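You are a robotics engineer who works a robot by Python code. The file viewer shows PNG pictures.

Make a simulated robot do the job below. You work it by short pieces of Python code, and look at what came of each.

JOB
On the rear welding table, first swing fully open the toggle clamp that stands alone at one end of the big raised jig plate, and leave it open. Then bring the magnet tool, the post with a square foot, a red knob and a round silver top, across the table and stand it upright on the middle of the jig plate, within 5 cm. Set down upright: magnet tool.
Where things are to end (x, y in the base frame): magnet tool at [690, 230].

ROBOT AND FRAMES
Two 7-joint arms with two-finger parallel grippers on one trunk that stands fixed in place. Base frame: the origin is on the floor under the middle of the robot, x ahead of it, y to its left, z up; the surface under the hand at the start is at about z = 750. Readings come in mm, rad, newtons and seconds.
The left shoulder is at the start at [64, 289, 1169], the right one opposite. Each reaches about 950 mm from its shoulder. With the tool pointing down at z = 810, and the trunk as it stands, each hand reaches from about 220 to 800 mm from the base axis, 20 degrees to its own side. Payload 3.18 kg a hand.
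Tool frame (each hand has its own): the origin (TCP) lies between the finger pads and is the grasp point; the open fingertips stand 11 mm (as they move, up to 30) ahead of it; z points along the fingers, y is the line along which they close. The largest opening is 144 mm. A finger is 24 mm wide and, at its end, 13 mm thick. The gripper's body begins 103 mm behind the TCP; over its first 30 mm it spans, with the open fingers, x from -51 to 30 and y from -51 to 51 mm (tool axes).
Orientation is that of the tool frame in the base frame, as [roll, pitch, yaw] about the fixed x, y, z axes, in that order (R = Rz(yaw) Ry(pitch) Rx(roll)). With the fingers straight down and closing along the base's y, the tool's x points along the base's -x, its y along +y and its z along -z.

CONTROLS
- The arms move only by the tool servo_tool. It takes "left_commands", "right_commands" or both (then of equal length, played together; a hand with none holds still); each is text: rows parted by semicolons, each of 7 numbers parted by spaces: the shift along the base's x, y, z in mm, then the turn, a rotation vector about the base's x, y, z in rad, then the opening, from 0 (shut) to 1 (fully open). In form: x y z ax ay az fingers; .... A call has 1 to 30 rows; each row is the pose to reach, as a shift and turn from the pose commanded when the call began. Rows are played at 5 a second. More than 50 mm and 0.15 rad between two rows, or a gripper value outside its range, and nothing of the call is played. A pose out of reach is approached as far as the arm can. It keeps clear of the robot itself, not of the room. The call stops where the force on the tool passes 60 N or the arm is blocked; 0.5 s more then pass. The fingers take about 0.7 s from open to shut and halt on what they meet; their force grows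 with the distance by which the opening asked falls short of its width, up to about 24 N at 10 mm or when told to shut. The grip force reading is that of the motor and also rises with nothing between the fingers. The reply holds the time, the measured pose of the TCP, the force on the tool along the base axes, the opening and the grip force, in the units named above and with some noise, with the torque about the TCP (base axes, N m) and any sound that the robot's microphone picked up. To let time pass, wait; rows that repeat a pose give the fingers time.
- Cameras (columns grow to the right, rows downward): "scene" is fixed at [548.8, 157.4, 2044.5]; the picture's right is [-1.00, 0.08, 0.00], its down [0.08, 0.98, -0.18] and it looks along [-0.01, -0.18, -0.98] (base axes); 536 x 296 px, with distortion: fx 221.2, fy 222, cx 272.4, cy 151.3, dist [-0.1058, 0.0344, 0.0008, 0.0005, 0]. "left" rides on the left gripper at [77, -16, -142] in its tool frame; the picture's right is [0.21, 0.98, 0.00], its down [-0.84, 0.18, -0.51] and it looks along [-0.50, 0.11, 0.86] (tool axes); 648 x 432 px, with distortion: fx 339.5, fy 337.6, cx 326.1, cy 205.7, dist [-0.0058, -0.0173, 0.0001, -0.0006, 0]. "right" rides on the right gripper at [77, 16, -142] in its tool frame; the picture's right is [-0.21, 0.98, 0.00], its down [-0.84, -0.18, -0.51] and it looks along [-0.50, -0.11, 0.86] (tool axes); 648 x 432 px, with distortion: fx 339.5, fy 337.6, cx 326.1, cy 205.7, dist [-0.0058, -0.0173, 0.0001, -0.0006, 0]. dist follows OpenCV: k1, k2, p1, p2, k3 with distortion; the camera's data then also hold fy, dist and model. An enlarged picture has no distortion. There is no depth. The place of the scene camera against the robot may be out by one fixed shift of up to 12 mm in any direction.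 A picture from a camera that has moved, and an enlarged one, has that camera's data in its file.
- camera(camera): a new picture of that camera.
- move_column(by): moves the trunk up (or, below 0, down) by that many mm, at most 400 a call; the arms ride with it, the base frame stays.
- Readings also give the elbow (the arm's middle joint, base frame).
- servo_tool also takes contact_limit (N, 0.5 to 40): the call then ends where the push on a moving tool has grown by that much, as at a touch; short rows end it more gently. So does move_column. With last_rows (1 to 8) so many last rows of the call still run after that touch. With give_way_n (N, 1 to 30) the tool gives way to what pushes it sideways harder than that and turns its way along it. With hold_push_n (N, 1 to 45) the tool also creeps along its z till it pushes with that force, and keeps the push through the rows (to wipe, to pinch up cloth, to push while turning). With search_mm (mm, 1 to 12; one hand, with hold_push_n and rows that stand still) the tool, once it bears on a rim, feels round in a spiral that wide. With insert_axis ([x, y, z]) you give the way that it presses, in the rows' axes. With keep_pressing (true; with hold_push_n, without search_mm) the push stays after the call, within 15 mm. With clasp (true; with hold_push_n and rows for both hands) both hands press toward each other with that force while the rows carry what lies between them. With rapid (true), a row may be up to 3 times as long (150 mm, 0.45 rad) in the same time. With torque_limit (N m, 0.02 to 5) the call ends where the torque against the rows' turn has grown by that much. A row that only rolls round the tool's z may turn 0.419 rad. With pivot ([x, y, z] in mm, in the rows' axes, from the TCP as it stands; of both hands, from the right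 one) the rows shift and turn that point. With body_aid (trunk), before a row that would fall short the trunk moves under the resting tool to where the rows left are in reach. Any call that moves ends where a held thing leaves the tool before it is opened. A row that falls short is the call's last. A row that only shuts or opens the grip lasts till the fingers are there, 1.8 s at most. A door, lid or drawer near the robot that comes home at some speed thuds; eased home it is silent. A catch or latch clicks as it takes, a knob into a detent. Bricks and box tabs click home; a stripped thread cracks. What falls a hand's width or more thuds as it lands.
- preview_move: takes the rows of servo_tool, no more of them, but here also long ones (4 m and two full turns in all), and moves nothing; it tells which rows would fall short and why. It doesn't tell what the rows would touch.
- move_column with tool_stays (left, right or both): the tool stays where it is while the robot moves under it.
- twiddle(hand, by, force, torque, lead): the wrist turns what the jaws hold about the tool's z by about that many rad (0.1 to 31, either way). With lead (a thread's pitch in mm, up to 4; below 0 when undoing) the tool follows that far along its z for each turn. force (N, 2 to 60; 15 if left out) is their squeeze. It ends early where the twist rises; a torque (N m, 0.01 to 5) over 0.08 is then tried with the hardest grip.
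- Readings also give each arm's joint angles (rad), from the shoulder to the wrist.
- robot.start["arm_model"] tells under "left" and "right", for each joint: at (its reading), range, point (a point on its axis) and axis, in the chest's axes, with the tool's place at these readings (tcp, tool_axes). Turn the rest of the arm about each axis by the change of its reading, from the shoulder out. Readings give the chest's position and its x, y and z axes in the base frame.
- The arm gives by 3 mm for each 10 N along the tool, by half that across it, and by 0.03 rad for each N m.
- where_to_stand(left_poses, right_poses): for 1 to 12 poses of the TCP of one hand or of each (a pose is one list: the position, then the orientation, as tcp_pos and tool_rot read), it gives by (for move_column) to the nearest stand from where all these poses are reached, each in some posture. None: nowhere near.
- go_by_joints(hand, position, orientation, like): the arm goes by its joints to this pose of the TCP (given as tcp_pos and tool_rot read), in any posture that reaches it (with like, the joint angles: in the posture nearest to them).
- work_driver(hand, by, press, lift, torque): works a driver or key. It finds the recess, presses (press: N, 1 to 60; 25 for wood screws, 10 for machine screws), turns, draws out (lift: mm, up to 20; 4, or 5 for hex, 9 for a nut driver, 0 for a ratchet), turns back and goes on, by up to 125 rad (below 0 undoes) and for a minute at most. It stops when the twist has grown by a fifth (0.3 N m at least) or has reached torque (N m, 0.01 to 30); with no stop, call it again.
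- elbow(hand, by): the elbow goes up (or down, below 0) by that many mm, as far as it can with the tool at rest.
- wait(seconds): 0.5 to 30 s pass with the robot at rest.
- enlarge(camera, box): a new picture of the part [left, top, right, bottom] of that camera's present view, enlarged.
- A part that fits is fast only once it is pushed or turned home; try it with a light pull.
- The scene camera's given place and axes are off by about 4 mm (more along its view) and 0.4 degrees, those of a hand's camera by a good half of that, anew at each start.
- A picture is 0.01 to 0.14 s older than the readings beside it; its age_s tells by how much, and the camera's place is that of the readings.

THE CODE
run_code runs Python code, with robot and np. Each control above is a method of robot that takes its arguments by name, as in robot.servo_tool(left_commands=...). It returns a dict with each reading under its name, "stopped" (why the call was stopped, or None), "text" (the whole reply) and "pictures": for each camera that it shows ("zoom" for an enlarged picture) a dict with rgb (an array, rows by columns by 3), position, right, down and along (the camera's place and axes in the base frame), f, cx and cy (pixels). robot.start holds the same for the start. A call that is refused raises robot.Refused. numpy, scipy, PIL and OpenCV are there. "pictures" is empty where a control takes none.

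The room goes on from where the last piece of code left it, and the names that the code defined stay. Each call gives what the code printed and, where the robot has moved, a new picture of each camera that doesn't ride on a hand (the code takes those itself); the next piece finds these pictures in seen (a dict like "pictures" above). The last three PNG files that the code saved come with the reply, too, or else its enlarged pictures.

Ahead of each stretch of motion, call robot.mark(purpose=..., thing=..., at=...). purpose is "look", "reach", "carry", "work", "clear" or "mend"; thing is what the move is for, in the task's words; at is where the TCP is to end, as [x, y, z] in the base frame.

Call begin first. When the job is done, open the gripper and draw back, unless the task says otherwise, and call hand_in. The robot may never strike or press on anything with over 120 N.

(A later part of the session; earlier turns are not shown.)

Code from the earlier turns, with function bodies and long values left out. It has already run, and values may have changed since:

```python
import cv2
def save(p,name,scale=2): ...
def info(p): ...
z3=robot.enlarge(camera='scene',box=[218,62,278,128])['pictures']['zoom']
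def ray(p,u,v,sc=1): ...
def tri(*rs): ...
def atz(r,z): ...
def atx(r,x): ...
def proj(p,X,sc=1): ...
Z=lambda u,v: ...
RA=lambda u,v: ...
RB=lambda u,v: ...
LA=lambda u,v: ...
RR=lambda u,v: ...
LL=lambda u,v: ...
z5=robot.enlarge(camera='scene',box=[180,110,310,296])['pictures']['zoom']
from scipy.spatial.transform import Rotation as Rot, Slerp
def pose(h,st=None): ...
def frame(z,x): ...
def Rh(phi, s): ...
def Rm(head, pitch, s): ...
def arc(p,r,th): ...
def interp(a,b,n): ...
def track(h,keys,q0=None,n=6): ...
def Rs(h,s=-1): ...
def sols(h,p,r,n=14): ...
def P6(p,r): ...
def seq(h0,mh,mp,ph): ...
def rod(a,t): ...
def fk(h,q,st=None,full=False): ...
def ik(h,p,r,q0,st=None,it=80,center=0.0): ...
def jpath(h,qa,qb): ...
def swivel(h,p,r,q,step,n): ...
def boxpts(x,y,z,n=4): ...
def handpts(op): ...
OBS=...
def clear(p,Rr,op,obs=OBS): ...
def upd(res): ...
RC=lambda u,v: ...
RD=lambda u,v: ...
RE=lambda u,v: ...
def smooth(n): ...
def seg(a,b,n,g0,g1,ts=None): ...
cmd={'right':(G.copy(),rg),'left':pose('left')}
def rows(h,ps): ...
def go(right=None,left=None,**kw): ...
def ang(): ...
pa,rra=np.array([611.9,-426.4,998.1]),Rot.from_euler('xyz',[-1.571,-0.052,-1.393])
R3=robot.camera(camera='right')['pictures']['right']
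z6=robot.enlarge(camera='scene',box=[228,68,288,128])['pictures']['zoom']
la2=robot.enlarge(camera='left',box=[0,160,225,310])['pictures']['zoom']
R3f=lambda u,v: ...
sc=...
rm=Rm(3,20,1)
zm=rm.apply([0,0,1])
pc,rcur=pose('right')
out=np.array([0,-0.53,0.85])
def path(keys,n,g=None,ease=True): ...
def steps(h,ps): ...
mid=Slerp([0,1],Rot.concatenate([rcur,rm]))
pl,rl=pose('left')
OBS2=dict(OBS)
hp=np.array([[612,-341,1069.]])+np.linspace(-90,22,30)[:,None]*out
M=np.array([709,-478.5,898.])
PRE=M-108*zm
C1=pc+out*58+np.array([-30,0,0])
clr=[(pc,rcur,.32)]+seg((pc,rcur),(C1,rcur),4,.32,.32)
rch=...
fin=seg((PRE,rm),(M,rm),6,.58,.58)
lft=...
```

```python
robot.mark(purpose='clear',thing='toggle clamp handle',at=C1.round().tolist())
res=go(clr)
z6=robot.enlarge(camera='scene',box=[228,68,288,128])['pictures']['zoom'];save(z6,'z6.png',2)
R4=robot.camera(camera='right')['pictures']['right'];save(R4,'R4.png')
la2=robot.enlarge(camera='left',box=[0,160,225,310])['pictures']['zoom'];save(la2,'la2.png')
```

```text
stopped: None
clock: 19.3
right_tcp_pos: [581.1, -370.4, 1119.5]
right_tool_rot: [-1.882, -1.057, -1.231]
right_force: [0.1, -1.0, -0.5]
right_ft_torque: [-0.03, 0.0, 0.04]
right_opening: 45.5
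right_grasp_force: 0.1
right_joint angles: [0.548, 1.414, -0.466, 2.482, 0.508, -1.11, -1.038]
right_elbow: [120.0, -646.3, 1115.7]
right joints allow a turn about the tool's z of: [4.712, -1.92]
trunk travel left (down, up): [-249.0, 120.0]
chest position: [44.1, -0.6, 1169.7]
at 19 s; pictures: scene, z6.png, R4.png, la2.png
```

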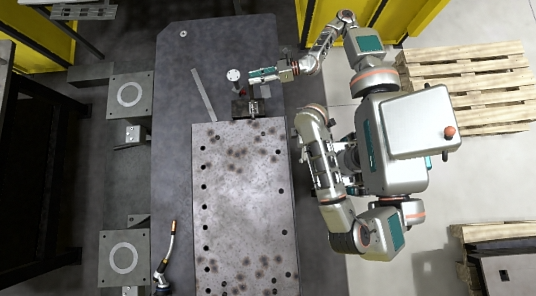

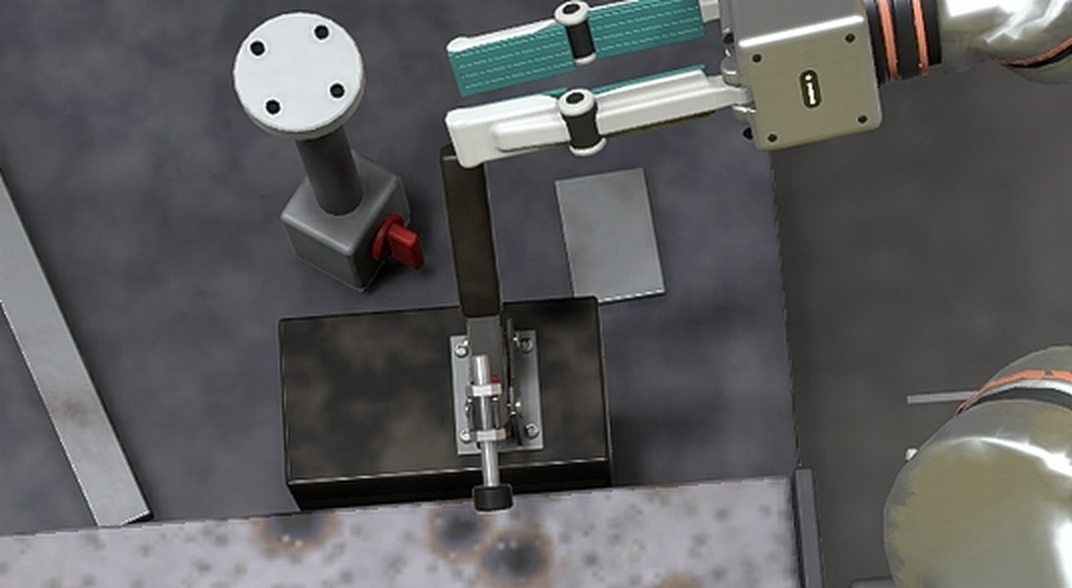

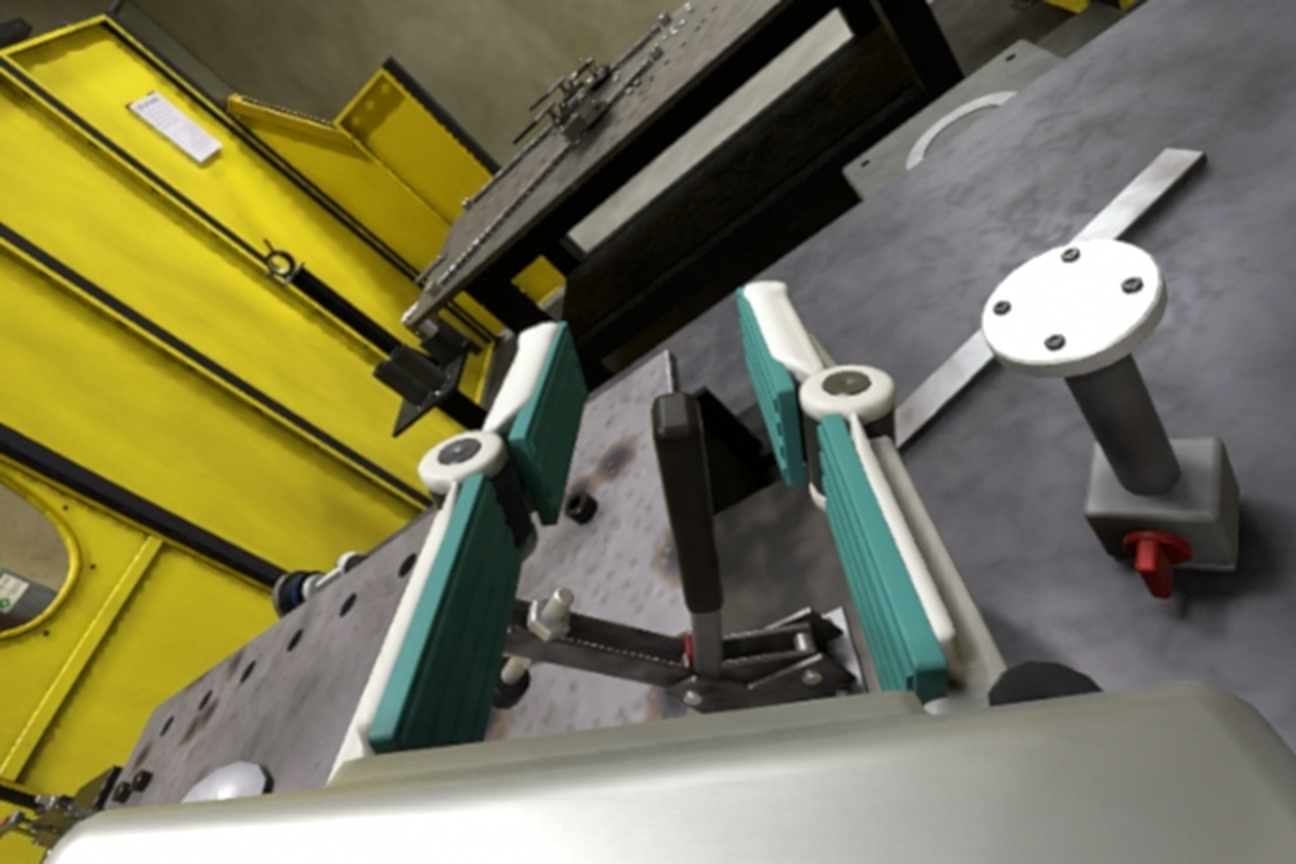

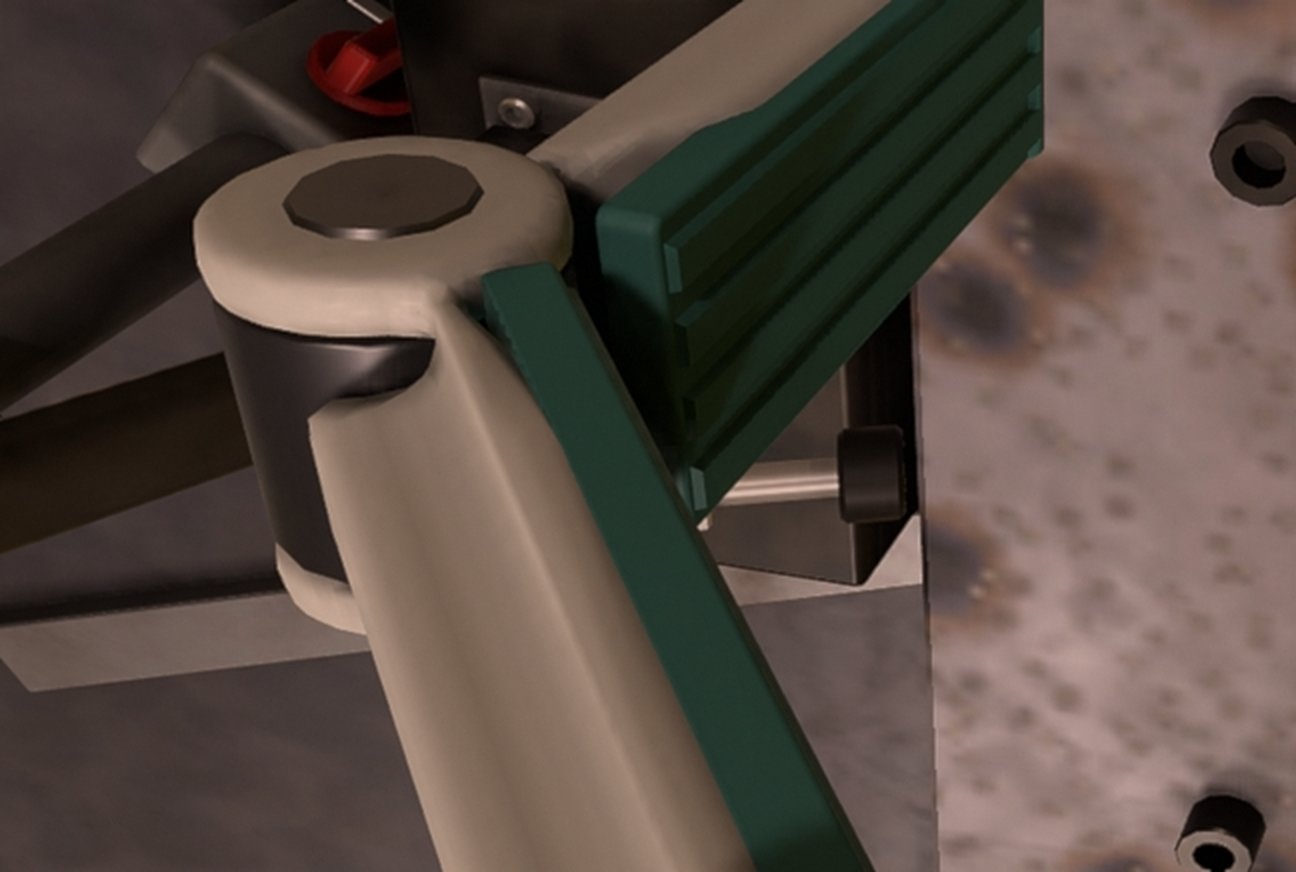

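```python
lft=path([(pl,rl,1),(np.array([400,400,1210.]),Rot.from_rotvec([0,0,0.7])*rl,1)],14)
T=np.array([690,230,1062.])
def carry_keys(ph): return [(M,rm,0),(M+[0,0,120],rm,0),(np.array([709,-465,1130.]),Rm(5,20,1),0),(np.array([706,-380,1172.]),Rm(9,20,1),0),(np.array([702,-200,1165.]),Rm(ph*.5,20,1),0),(np.array([694,100,1125.]),Rm(ph*.9,20,1),0),(np.array([690,215,1102.]),Rm(ph,20,1),0),(T+[0,0,22],Rm(ph,20,1),0)]
for ph in (30,40):
    rr=rch[1::2]+fin[2::3]+carry_keys(ph)[1:]+[(T,Rm(ph,20,1),0),(T-110*Rm(ph,20,1).apply([0,0,1]),Rm(ph,20,1),.6)]
    ll=lft[1::2];ll=ll+[ll[-1]]*(len(rr)-len(ll))
    print(ph,len(rr),robot.preview_move(right_commands=rows('right',rr),left_commands=rows('left',ll))['text'])
```

```text
30 18 every row is in reach
40 18 every row is in reach
at 19 s; pictures: scene
```

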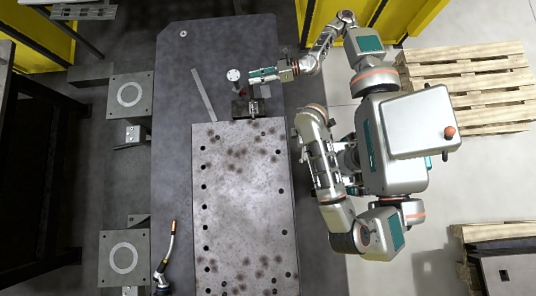

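```python
robot.mark(purpose='reach',thing='magnet tool',at=M.round().tolist())
res=go(rch,lft)
R5=robot.camera(camera='right')['pictures']['right'];save(R5,'R5.png')
L5=robot.camera(camera='left')['pictures']['left'];save(L5,'L5.png')
for X in ([709,-478.5,959],[709,-478.5,898],[709,-478.5,808],[686.4,-464.3,962.1],[692.2,-499.9,962.8],[729.1,-493.3,962.4],[722.6,-457.1,961.9]): print(X,proj(R5,X,2))
print(proj(L5,[690,230,915],2))
```

```text
stopped: None
clock: 22.9
left_tcp_pos: [399.5, 402.4, 1210.0]
left_tool_rot: [-3.141, 0.001, -2.439]
left_force: [-0.1, -0.1, -0.4]
left_ft_torque: [0.02, 0.01, 0.01]
left_opening: 144.1
left_grasp_force: 0.0
left_joint angles: [2.772, 1.103, -2.093, 1.899, -1.904, 2.454, -2.618]
left_elbow: [159.9, 601.5, 1333.0]
right_tcp_pos: [606.0, -482.8, 935.2]
right_tool_rot: [3.097, -1.222, 0.097]
right_force: [0.0, 0.3, 0.2]
right_ft_torque: [-0.04, -0.04, -0.01]
right_opening: 82.8
right_grasp_force: 0.1
right_joint angles: [0.312, 1.525, -0.672, 2.119, 0.002, -0.614, -1.353]
right_elbow: [96.2, -652.5, 1140.7]
left joints allow a turn about the tool's z of: [0.349, -5.76]
right joints allow a turn about the tool's z of: [6.109, -1.571]
trunk travel left (down, up): [-249.0, 120.0]
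chest position: [44.3, 0.6, 1169.3]
[709, -478.5, 959] [618.2  98.8]
[709, -478.5, 898] [653.7 254. ]
[709, -478.5, 808] [687.7 402.9]
[686.4, -464.3, 962.1] [566.7 134.3]
[692.2, -499.9, 962.8] [686.8  99.7]
[729.1, -493.3, 962.4] [661.4  51.1]
[722.6, -457.1, 961.9] [552.8  82.9]
[139.8 229.5]
at 23 s; pictures: scene, R5.png, L5.png
```

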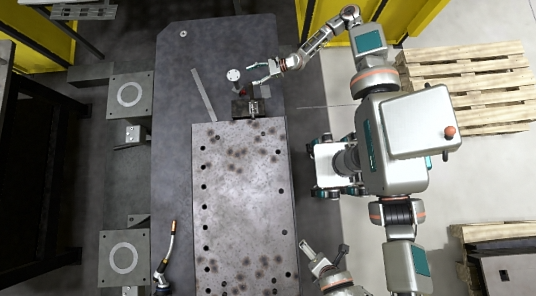

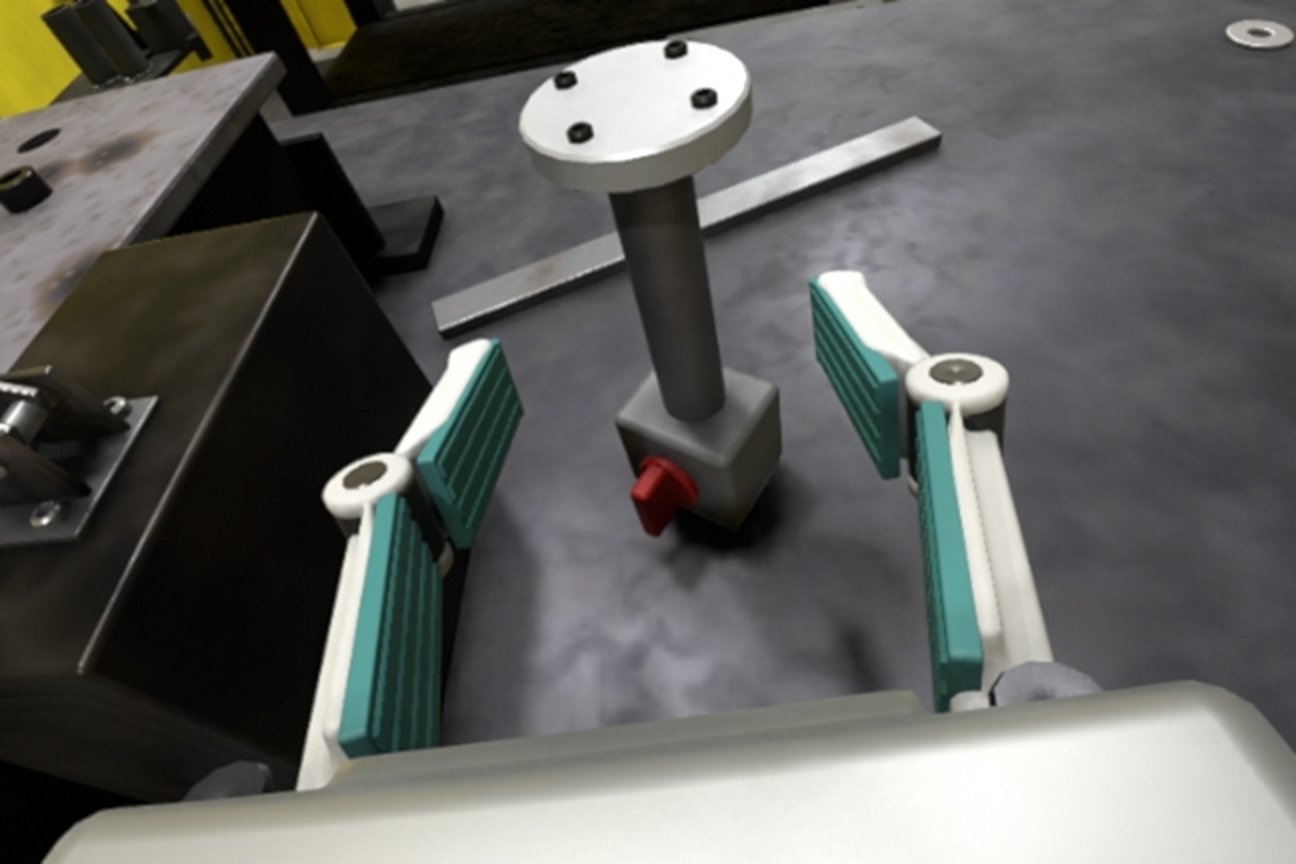

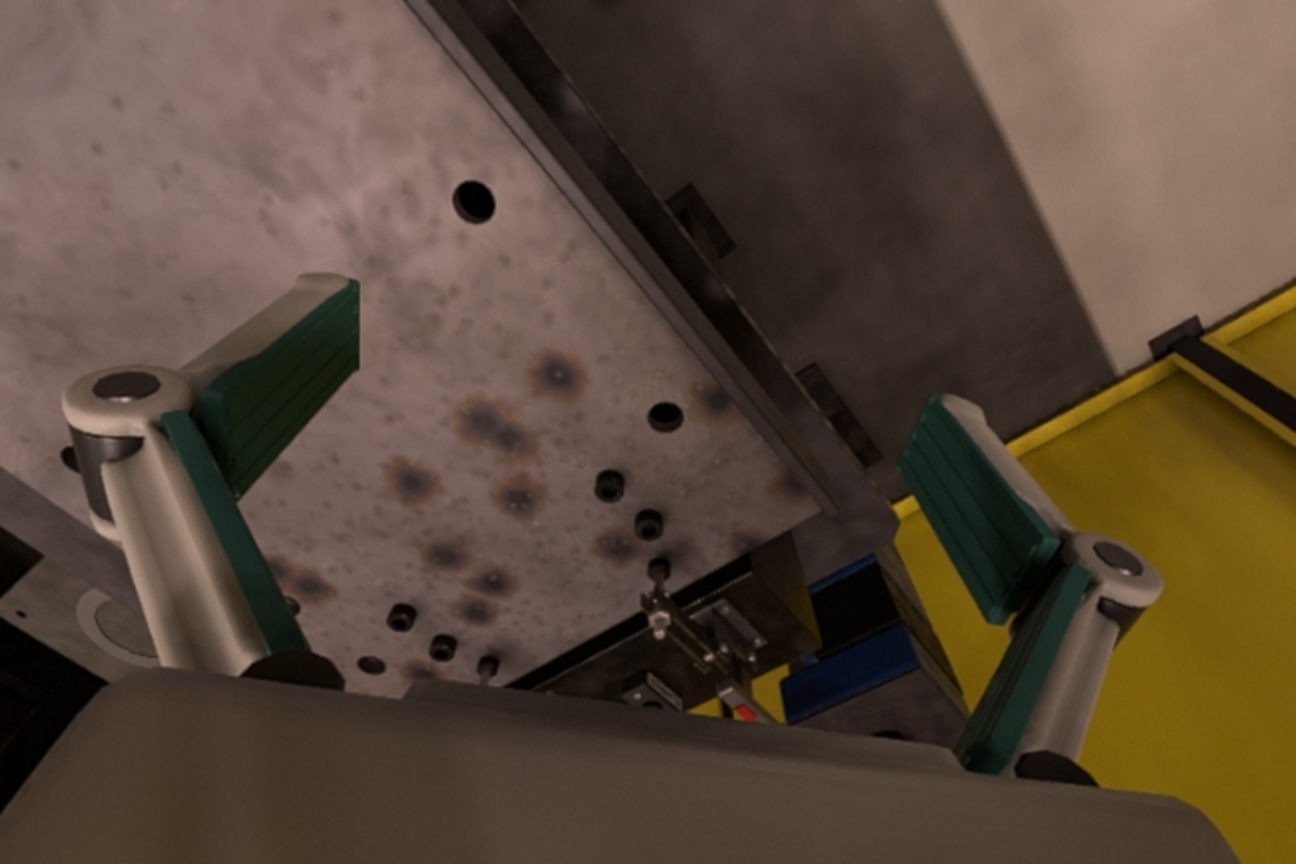

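```python
R5f=lambda u,v:ray(R5,u,v,2)
sc=[tri(R5f(580,131),RB(388,579),R3f(1145,231)),tri(R5f(704,97),RB(212,639),R3f(1243,151)),tri(R5f(676,47),RB(282,778),R3f(1155,128)),tri(R5f(565,78),RB(452,720),R3f(1069,201))]
print(sc,np.mean([s[0] for s in sc],0))
print('plate',tri(ray(L5,474,201,2),LL(1153,411),ray(z5,992,561,3)),tri(ray(L5,474,201,2),LL(1153,411)),tri(ray(L5,558,374,2),LL(1262,484)))
M=np.array([709,-480.5,898.])
fin=seg(cmd['right'],(M,rm),6,.58,.5)
res=go(fin+[(M,rm,0)])
R6=robot.camera(camera='right')['pictures']['right'];save(R6,'R6.png')
```

```text
[(array([ 688.8, -465.5,  960. ]), [2.4, 3.1, 1.5]), (array([ 695.1, -502.1,  960.2]), [2.9, 3.2, 1.2]), (array([ 731.5, -495.3,  960.6]), [3.0, 3.4, 1.5]), (array([ 724.9, -458.6,  960.4]), [2.6, 3.1, 1.5])] [ 710.075 -480.375  960.3  ]
plate (array([506.3, 356.7, 912.2]), [4.5, 0.8, 5.1]) (array([504.4, 352.2, 915.8]), [0.5, 0.5]) (array([545.2, 477.2, 915.6]), [0.5, 0.5])
stopped: None
clock: 25.2
right_tcp_pos: [708.5, -479.9, 898.5]
right_tool_rot: [3.109, -1.225, 0.088]
right_force: [-0.6, -0.9, -0.1]
right_ft_torque: [0.08, 0.02, 0.09]
right_opening: 28.9
right_grasp_force: 23.6
right_joint angles: [0.616, 1.185, -0.815, 1.77, 0.264, -0.524, -1.843]
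right_elbow: [164.5, -616.4, 1046.7]
right joints allow a turn about the tool's z of: [4.712, -2.269]
trunk travel left (down, up): [-249.0, 120.0]
chest position: [44.3, 0.5, 1169.3]
at 25 s; pictures: scene, R6.png
```

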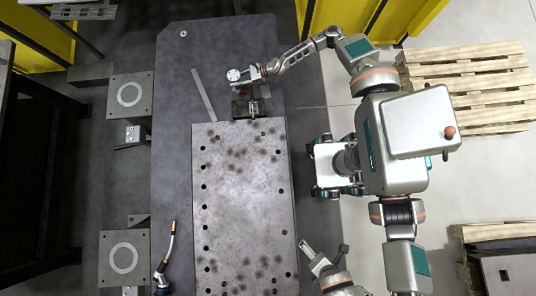

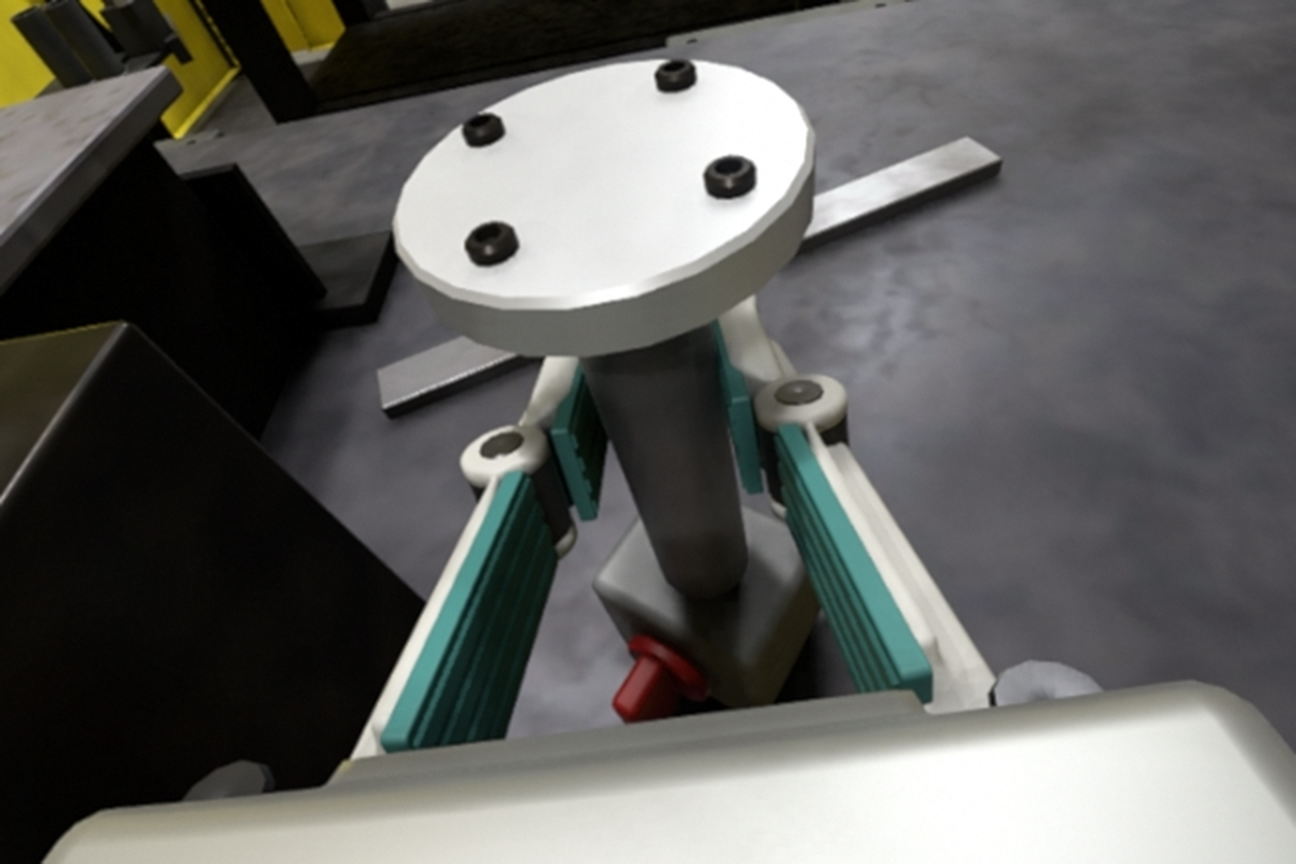

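```python
robot.mark(purpose='carry',thing='magnet tool',at=[690,230,1063])
res=go([(M+[0,0,d],rm,0) for d in (3,9,20,37,59,83,105,122,132)])
R7=robot.camera(camera='right')['pictures']['right'];save(R7,'R7.png')
```

```text
stopped: None
clock: 28.4
right_tcp_pos: [708.0, -479.5, 1030.7]
right_tool_rot: [3.105, -1.215, 0.091]
right_force: [-0.5, 0.7, -21.1]
right_ft_torque: [0.03, 0.06, -0.02]
right_opening: 28.0
right_grasp_force: 23.4
right_joint angles: [0.93, 1.311, -0.888, 1.906, 0.752, -0.716, -2.054]
right_elbow: [170.1, -633.4, 1108.3]
right joints allow a turn about the tool's z of: [6.109, -1.047]
trunk travel left (down, up): [-249.0, 120.0]
chest position: [46.3, 0.0, 1169.8]
at 28 s; pictures: scene, R7.png
```

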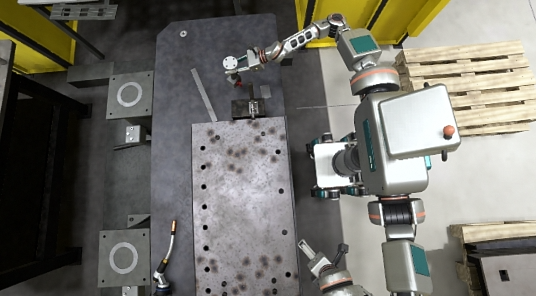

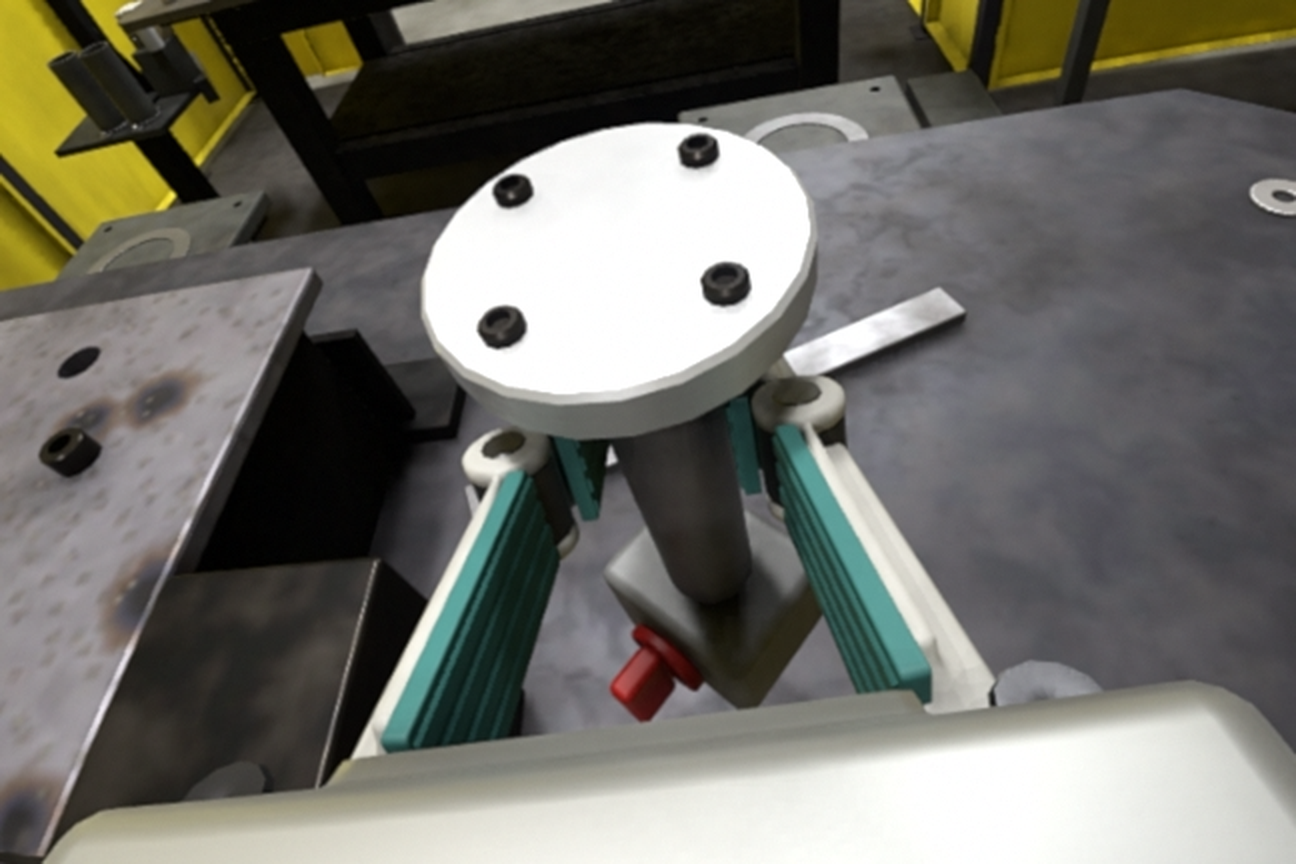

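```python
from scipy.optimize import least_squares
# model: screws (from triangulation) + foot corners, in the world as it stood
S0=np.array([[688.8,-465.5,960.3],[695.1,-502.1,960.3],[731.5,-495.3,960.3],[724.9,-458.6,960.3]])
R6f=lambda u,v:ray(R6,u,v,2)
uv6=[(491,237),(730,170),(676,69),(483,124)]
S6=np.array([atz(R6f(*q),961) for q in uv6]);print(S6,S6.mean(0))
F6=np.array([atz(R6f(597,584),807),atz(R6f(735,662),807)]);print(F6, tri(R6f(597,584),R5f(618,418),RB(437,300)),tri(R6f(735,662),R5f(725,461),RB(237,213)))
mod=np.vstack([S6,F6]);c0=np.r_[S6.mean(0)[:2],898]
def fit(p,uv,idx,x0):
    def f(x):
        X=Rot.from_rotvec(x[3:]).apply(mod[idx]-c0)+x[:3]
        return np.concatenate([projf(p,a)-np.array(b) for a,b in zip(X,uv)])
    s=least_squares(f,x0);return s.x,np.abs(s.fun).max()
def projf(p,X,sc=2):
    X=np.array(X,float)-p['position']; c=np.array([X@p['right'],X@p['down'],X@p['along']])
    K=np.array([[p['f'],0,p['cx']],[0,p.get('fy',p['f']),p['cy']],[0,0,1]])
    uv=cv2.projectPoints(c[None],np.zeros(3),np.zeros(3),K,np.array(p.get('dist',np.zeros(5)),float))[0][0,0]
    return (uv+.5)*sc-.5
x,e=fit(R7,[(501,321),(725,277),(698,145),(512,185),(606,572),(750,662)],[0,1,2,3,4,5],np.r_[709,-480,1020,0,0,0])
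print(x[:3].round(1),np.degrees(x[3:]).round(1),e)
z8=robot.enlarge(camera='scene',box=[205,35,275,105])['pictures']['zoom'];save(z8,'z8.png',3)
R7b=robot.camera(camera='right')['pictures']['right'];save(R7b,'R7b.png')
rg_=robot.enlarge(camera='right',box=[220,160,440,370])['pictures']['zoom'];save(rg_,'rg.png')
```

```text
[[ 690.  -465.3  961. ]
 [ 697.1 -503.8  961. ]
 [ 735.7 -496.6  961. ]
 [ 728.4 -458.2  961. ]] [ 712.8   -480.975  961.   ]
[[ 703.4 -443.1  807. ]
 [ 672.7 -488.3  807. ]] (array([ 706.9, -442.7,  805.7]), [2.6, 1.0, 2.4]) (array([ 675.6, -489.4,  802.8]), [1.9, 3.9, 2.6])
[ 711.7 -481.4 1016.9] [-1.7 -4.1 -7.1] 13.051670953385042
at 28 s; pictures: z8.png, R7b.png, rg.png
```

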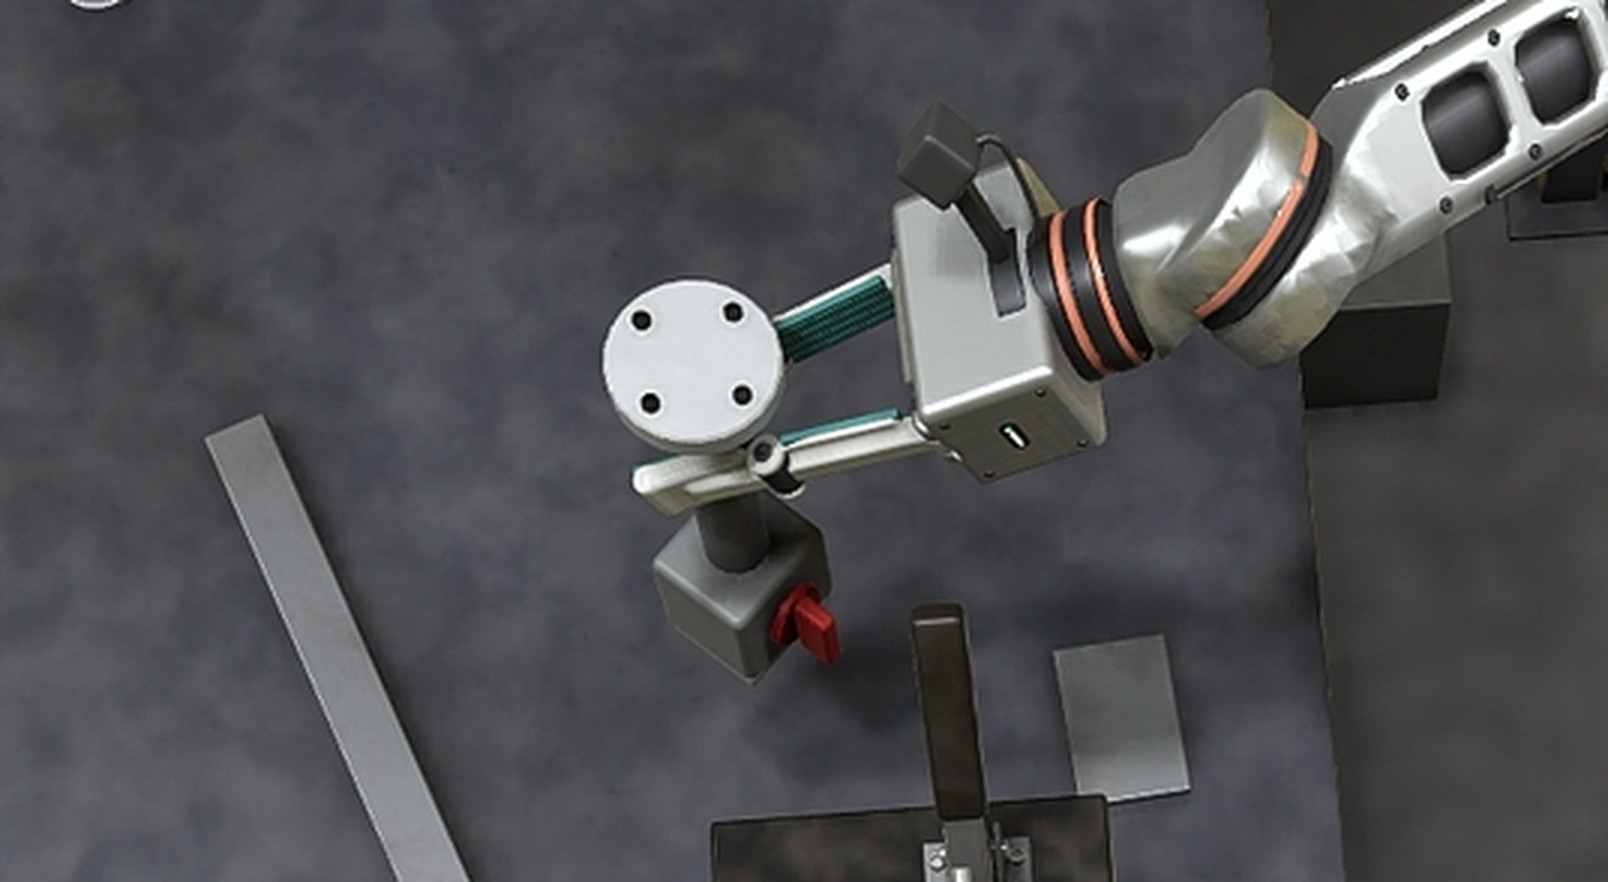

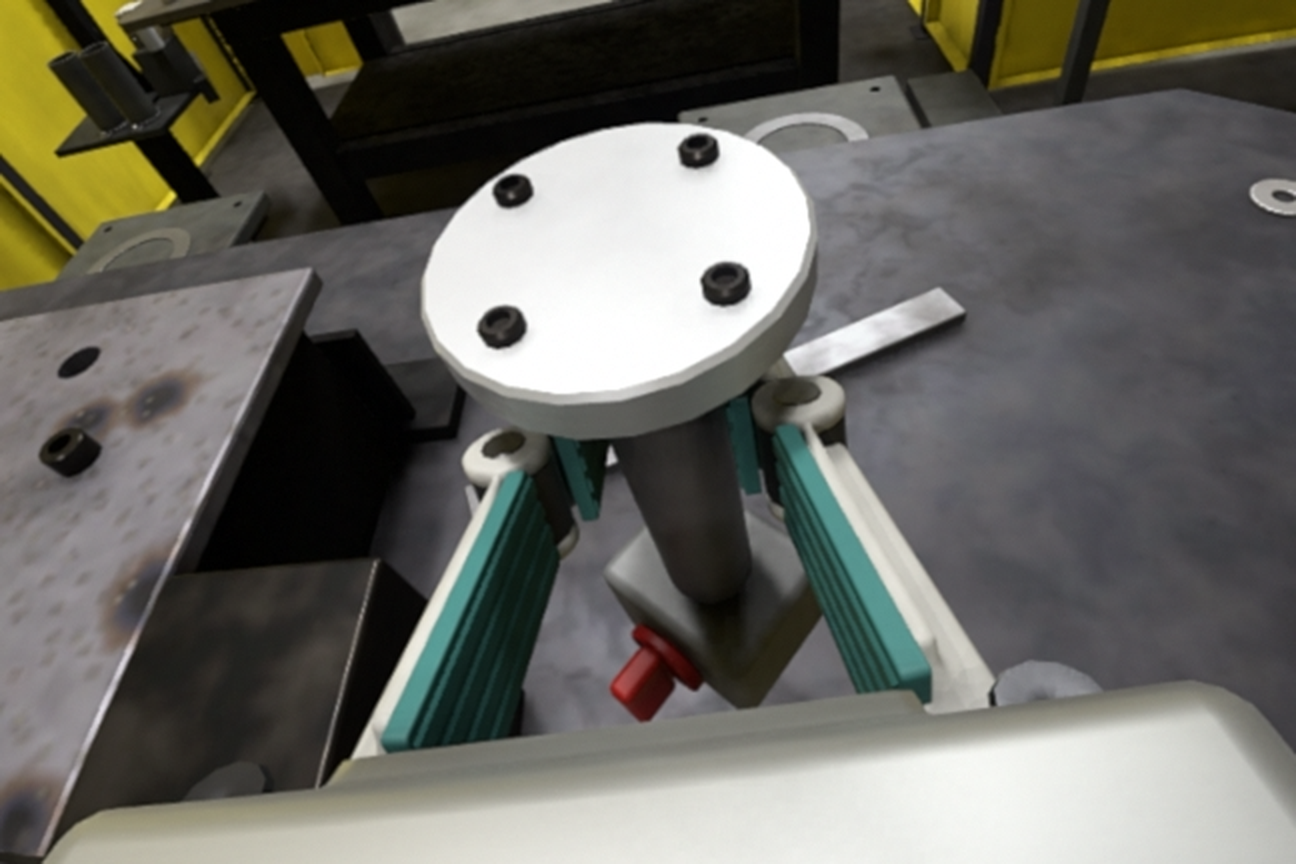

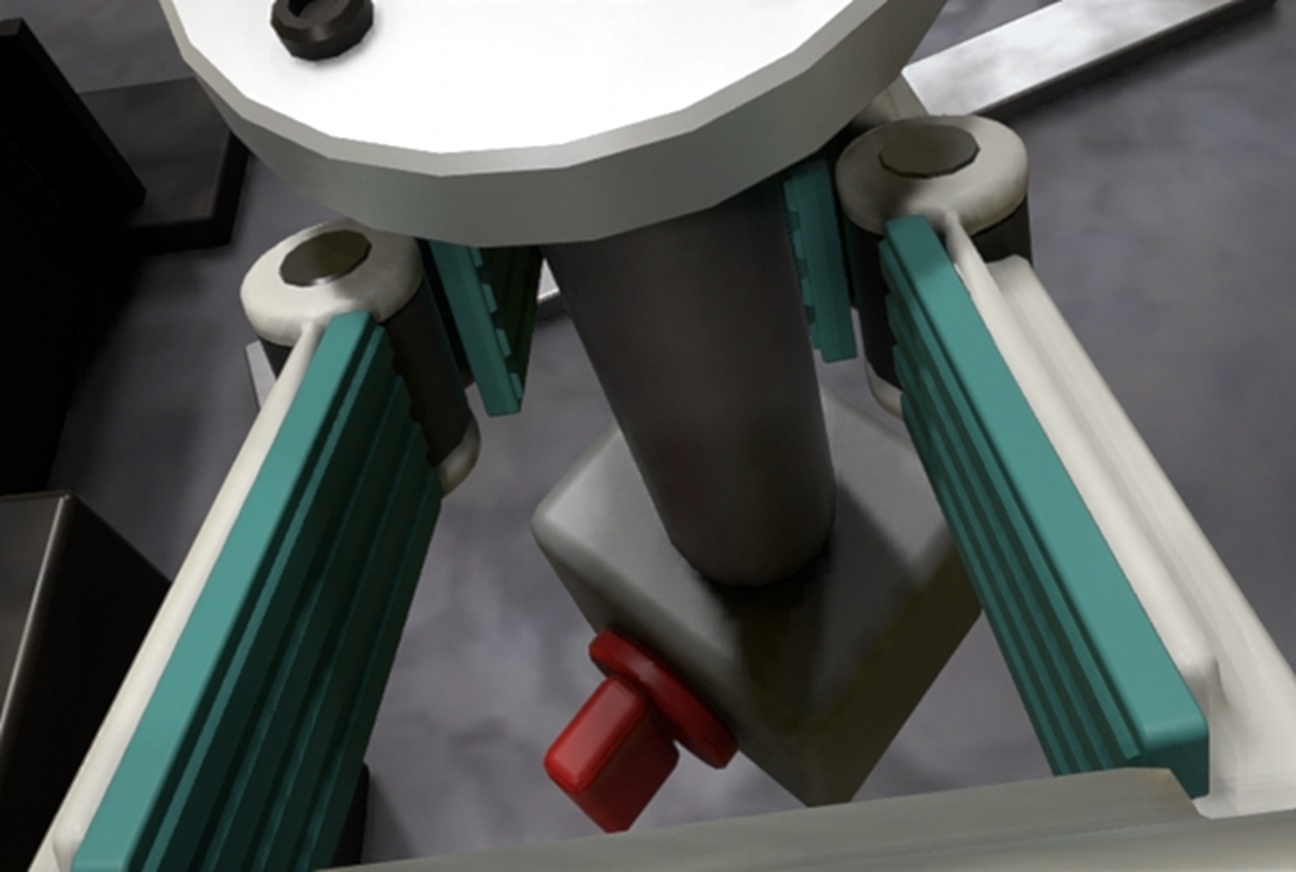

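```python
c0=np.array([710,-480.4,898.])
mod=np.vstack([S0,[[707.5,-443,805],[675,-489.3,805],[745,-471.5,805]]])
def resid(x,obs,dpos):
    X=Rot.from_rotvec(x[3:6]).apply(mod-c0)+x[:3];o=[]
    for (p,sc,pts,w),dp in zip(obs,dpos):
        for i,uv in pts.items(): o.append((projf(p,X[i]-dp,sc)-np.array(uv))*w)
    return np.concatenate(o)
o6=(R6,2,{0:(491,237),1:(730,170),2:(676,69),3:(483,124),4:(597,584),5:(735,662)},.5)
o3=(z3,3,{0:(668,207),1:(647,127),2:(559,149),3:(580,229),4:(685,425),5:(750,325),6:(596,378)},.4)
x0=np.r_[c0,0,0,0]
d6=least_squares(lambda d:resid(x0,[o6],[d]),np.zeros(3));d3=least_squares(lambda d:resid(x0,[o3],[np.r_[d,0]]),np.zeros(2))
print(d6.x,d6.fun.round(1),d3.x,d3.fun.round(1))
o7=(R7,2,{0:(501,321),1:(725,277),2:(698,145),3:(512,185),4:(606,572),5:(740,668)},.5)
o8=(z8,3,{0:(742,395),1:(733,313),2:(641,320),3:(651,403),4:(741,623),5:(820,538),6:(657,572)},.4)
s=least_squares(lambda x:resid(x,[o7,o8],[d6.x,np.r_[d3.x,0]])-np.r_[d6.fun,d3.fun],np.r_[709,-480,1018,0,0,0.])
print(s.x[:3].round(1),np.degrees(s.x[3:]).round(1),s.fun.round(1))
Ro=Rot.from_rotvec(s.x[3:]);print('axis',Ro.apply([0,0,1]).round(3),'foot bottom',(s.x[:3]+Ro.apply([0,0,750-898])).round(1))
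```

```text
[ 3.31713575  1.4117234  -3.86000189] [-0.9 -0.3 -0.3  0.5 -0.4  0.6 -1.1  0.2  1.3 -2.4  3.8  0.4] [ 2.22445414 -7.34660476] [-0.1 -0.2  0.2 -0.5  0.4 -0.5  0.2 -0.1 -0.7  0.8 -1.   1.4  1.1 -0.8]
[ 708.7 -479.7 1017.4] [-0.6 -3.3 -7.1] [ 1.   0.2  0.7 -0.9 -0.3 -0.8 -0.2  0.7  2.7  1.9 -5.1 -0.8  0.9  0.7  0.5  0.1  0.3  0.9  0.3  1.1 -0.4  0.5 -0.6 -1.5  0.3 -2.7]
axis [-0.057  0.015  0.998] foot bottom [ 717.2 -481.9  869.6]
at 28 s; pictures: none, as the robot has not moved
```

```python
PH=35
T=np.array([689,230,916+161.])
keys=[(cmd['right'][0],rm,0),(np.array([709,-478,1110.]),Rm(3.5,20,1),0),(np.array([708,-440,1160.]),Rm(6,20,1),0),(np.array([706,-360,1177.]),Rm(9,20,1),0),(np.array([702,-220,1175.]),Rm(16,20,1),0),(np.array([695,40,1145.]),Rm(28,20,1),0),(np.array([690,195,1122.]),Rm(34,20.5,1),0),(T+[0,0,22],Rm(PH,21,1),0)]
def smooth(n):
    t=np.linspace(0,1,n+1)[1:];return t*t*(3-2*t)*.8+.2*t
car=path(keys,30)
print(steps('right',car))
pv=robot.preview_move(right_commands=rows('right',car))['text'];print(pv)
OBS3={'handle':((600,624),(-365,-270),(950,1098)),'bar':((600,624),(-280,-185),(950,1065)),'block':OBS['block'],'plate':OBS['plate']}
cs=[clear(p,r_.as_matrix(),28,OBS3) for p,r_,g in car];print({k:round(min(c[k] for c in cs)) for k in OBS3})
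mp=boxpts((-58,45),(-45,50),(-163,-100))
print({k:round(min(np.linalg.norm(np.maximum(0,np.maximum(np.array(b)[:,0]-(mp+p),(mp+p)-np.array(b)[:,1])),axis=1).min() for p,_,_ in car[:-4])) for k,b in OBS3.items()})
if 'every row' in pv:
    res=go(car)
    R8=robot.camera(camera='right')['pictures']['right'];save(R8,'R8.png')
    L8=robot.camera(camera='left')['pictures']['left'];save(L8,'L8.png')
    z9=robot.enlarge(camera='scene',box=[205,175,285,245])['pictures']['zoom'];save(z9,'z9.png',3)
```

```text
(np.float64(38.4), 0.033)
every row is in reach
{'handle': 56, 'bar': 83, 'block': 124, 'plate': 143}
{'handle': 21, 'bar': 19, 'block': 75, 'plate': 27}
stopped: None
clock: 35.4
right_tcp_pos: [688.8, 232.7, 1100.3]
right_tool_rot: [3.111, -1.206, 0.64]
right_force: [0.6, 0.1, -20.9]
right_ft_torque: [0.01, 0.02, -0.01]
right_opening: 28.0
right_grasp_force: 23.8
right_joint angles: [1.414, -0.115, -1.232, 1.386, 0.705, -1.22, -1.888]
right_elbow: [417.3, -217.9, 1101.0]
right joints allow a turn about the tool's z of: [0.698, -1.571]
trunk travel left (down, up): [-249.0, 120.0]
chest position: [44.3, 0.5, 1169.2]
at 35 s; pictures: scene, R8.png, L8.png, z9.png
```

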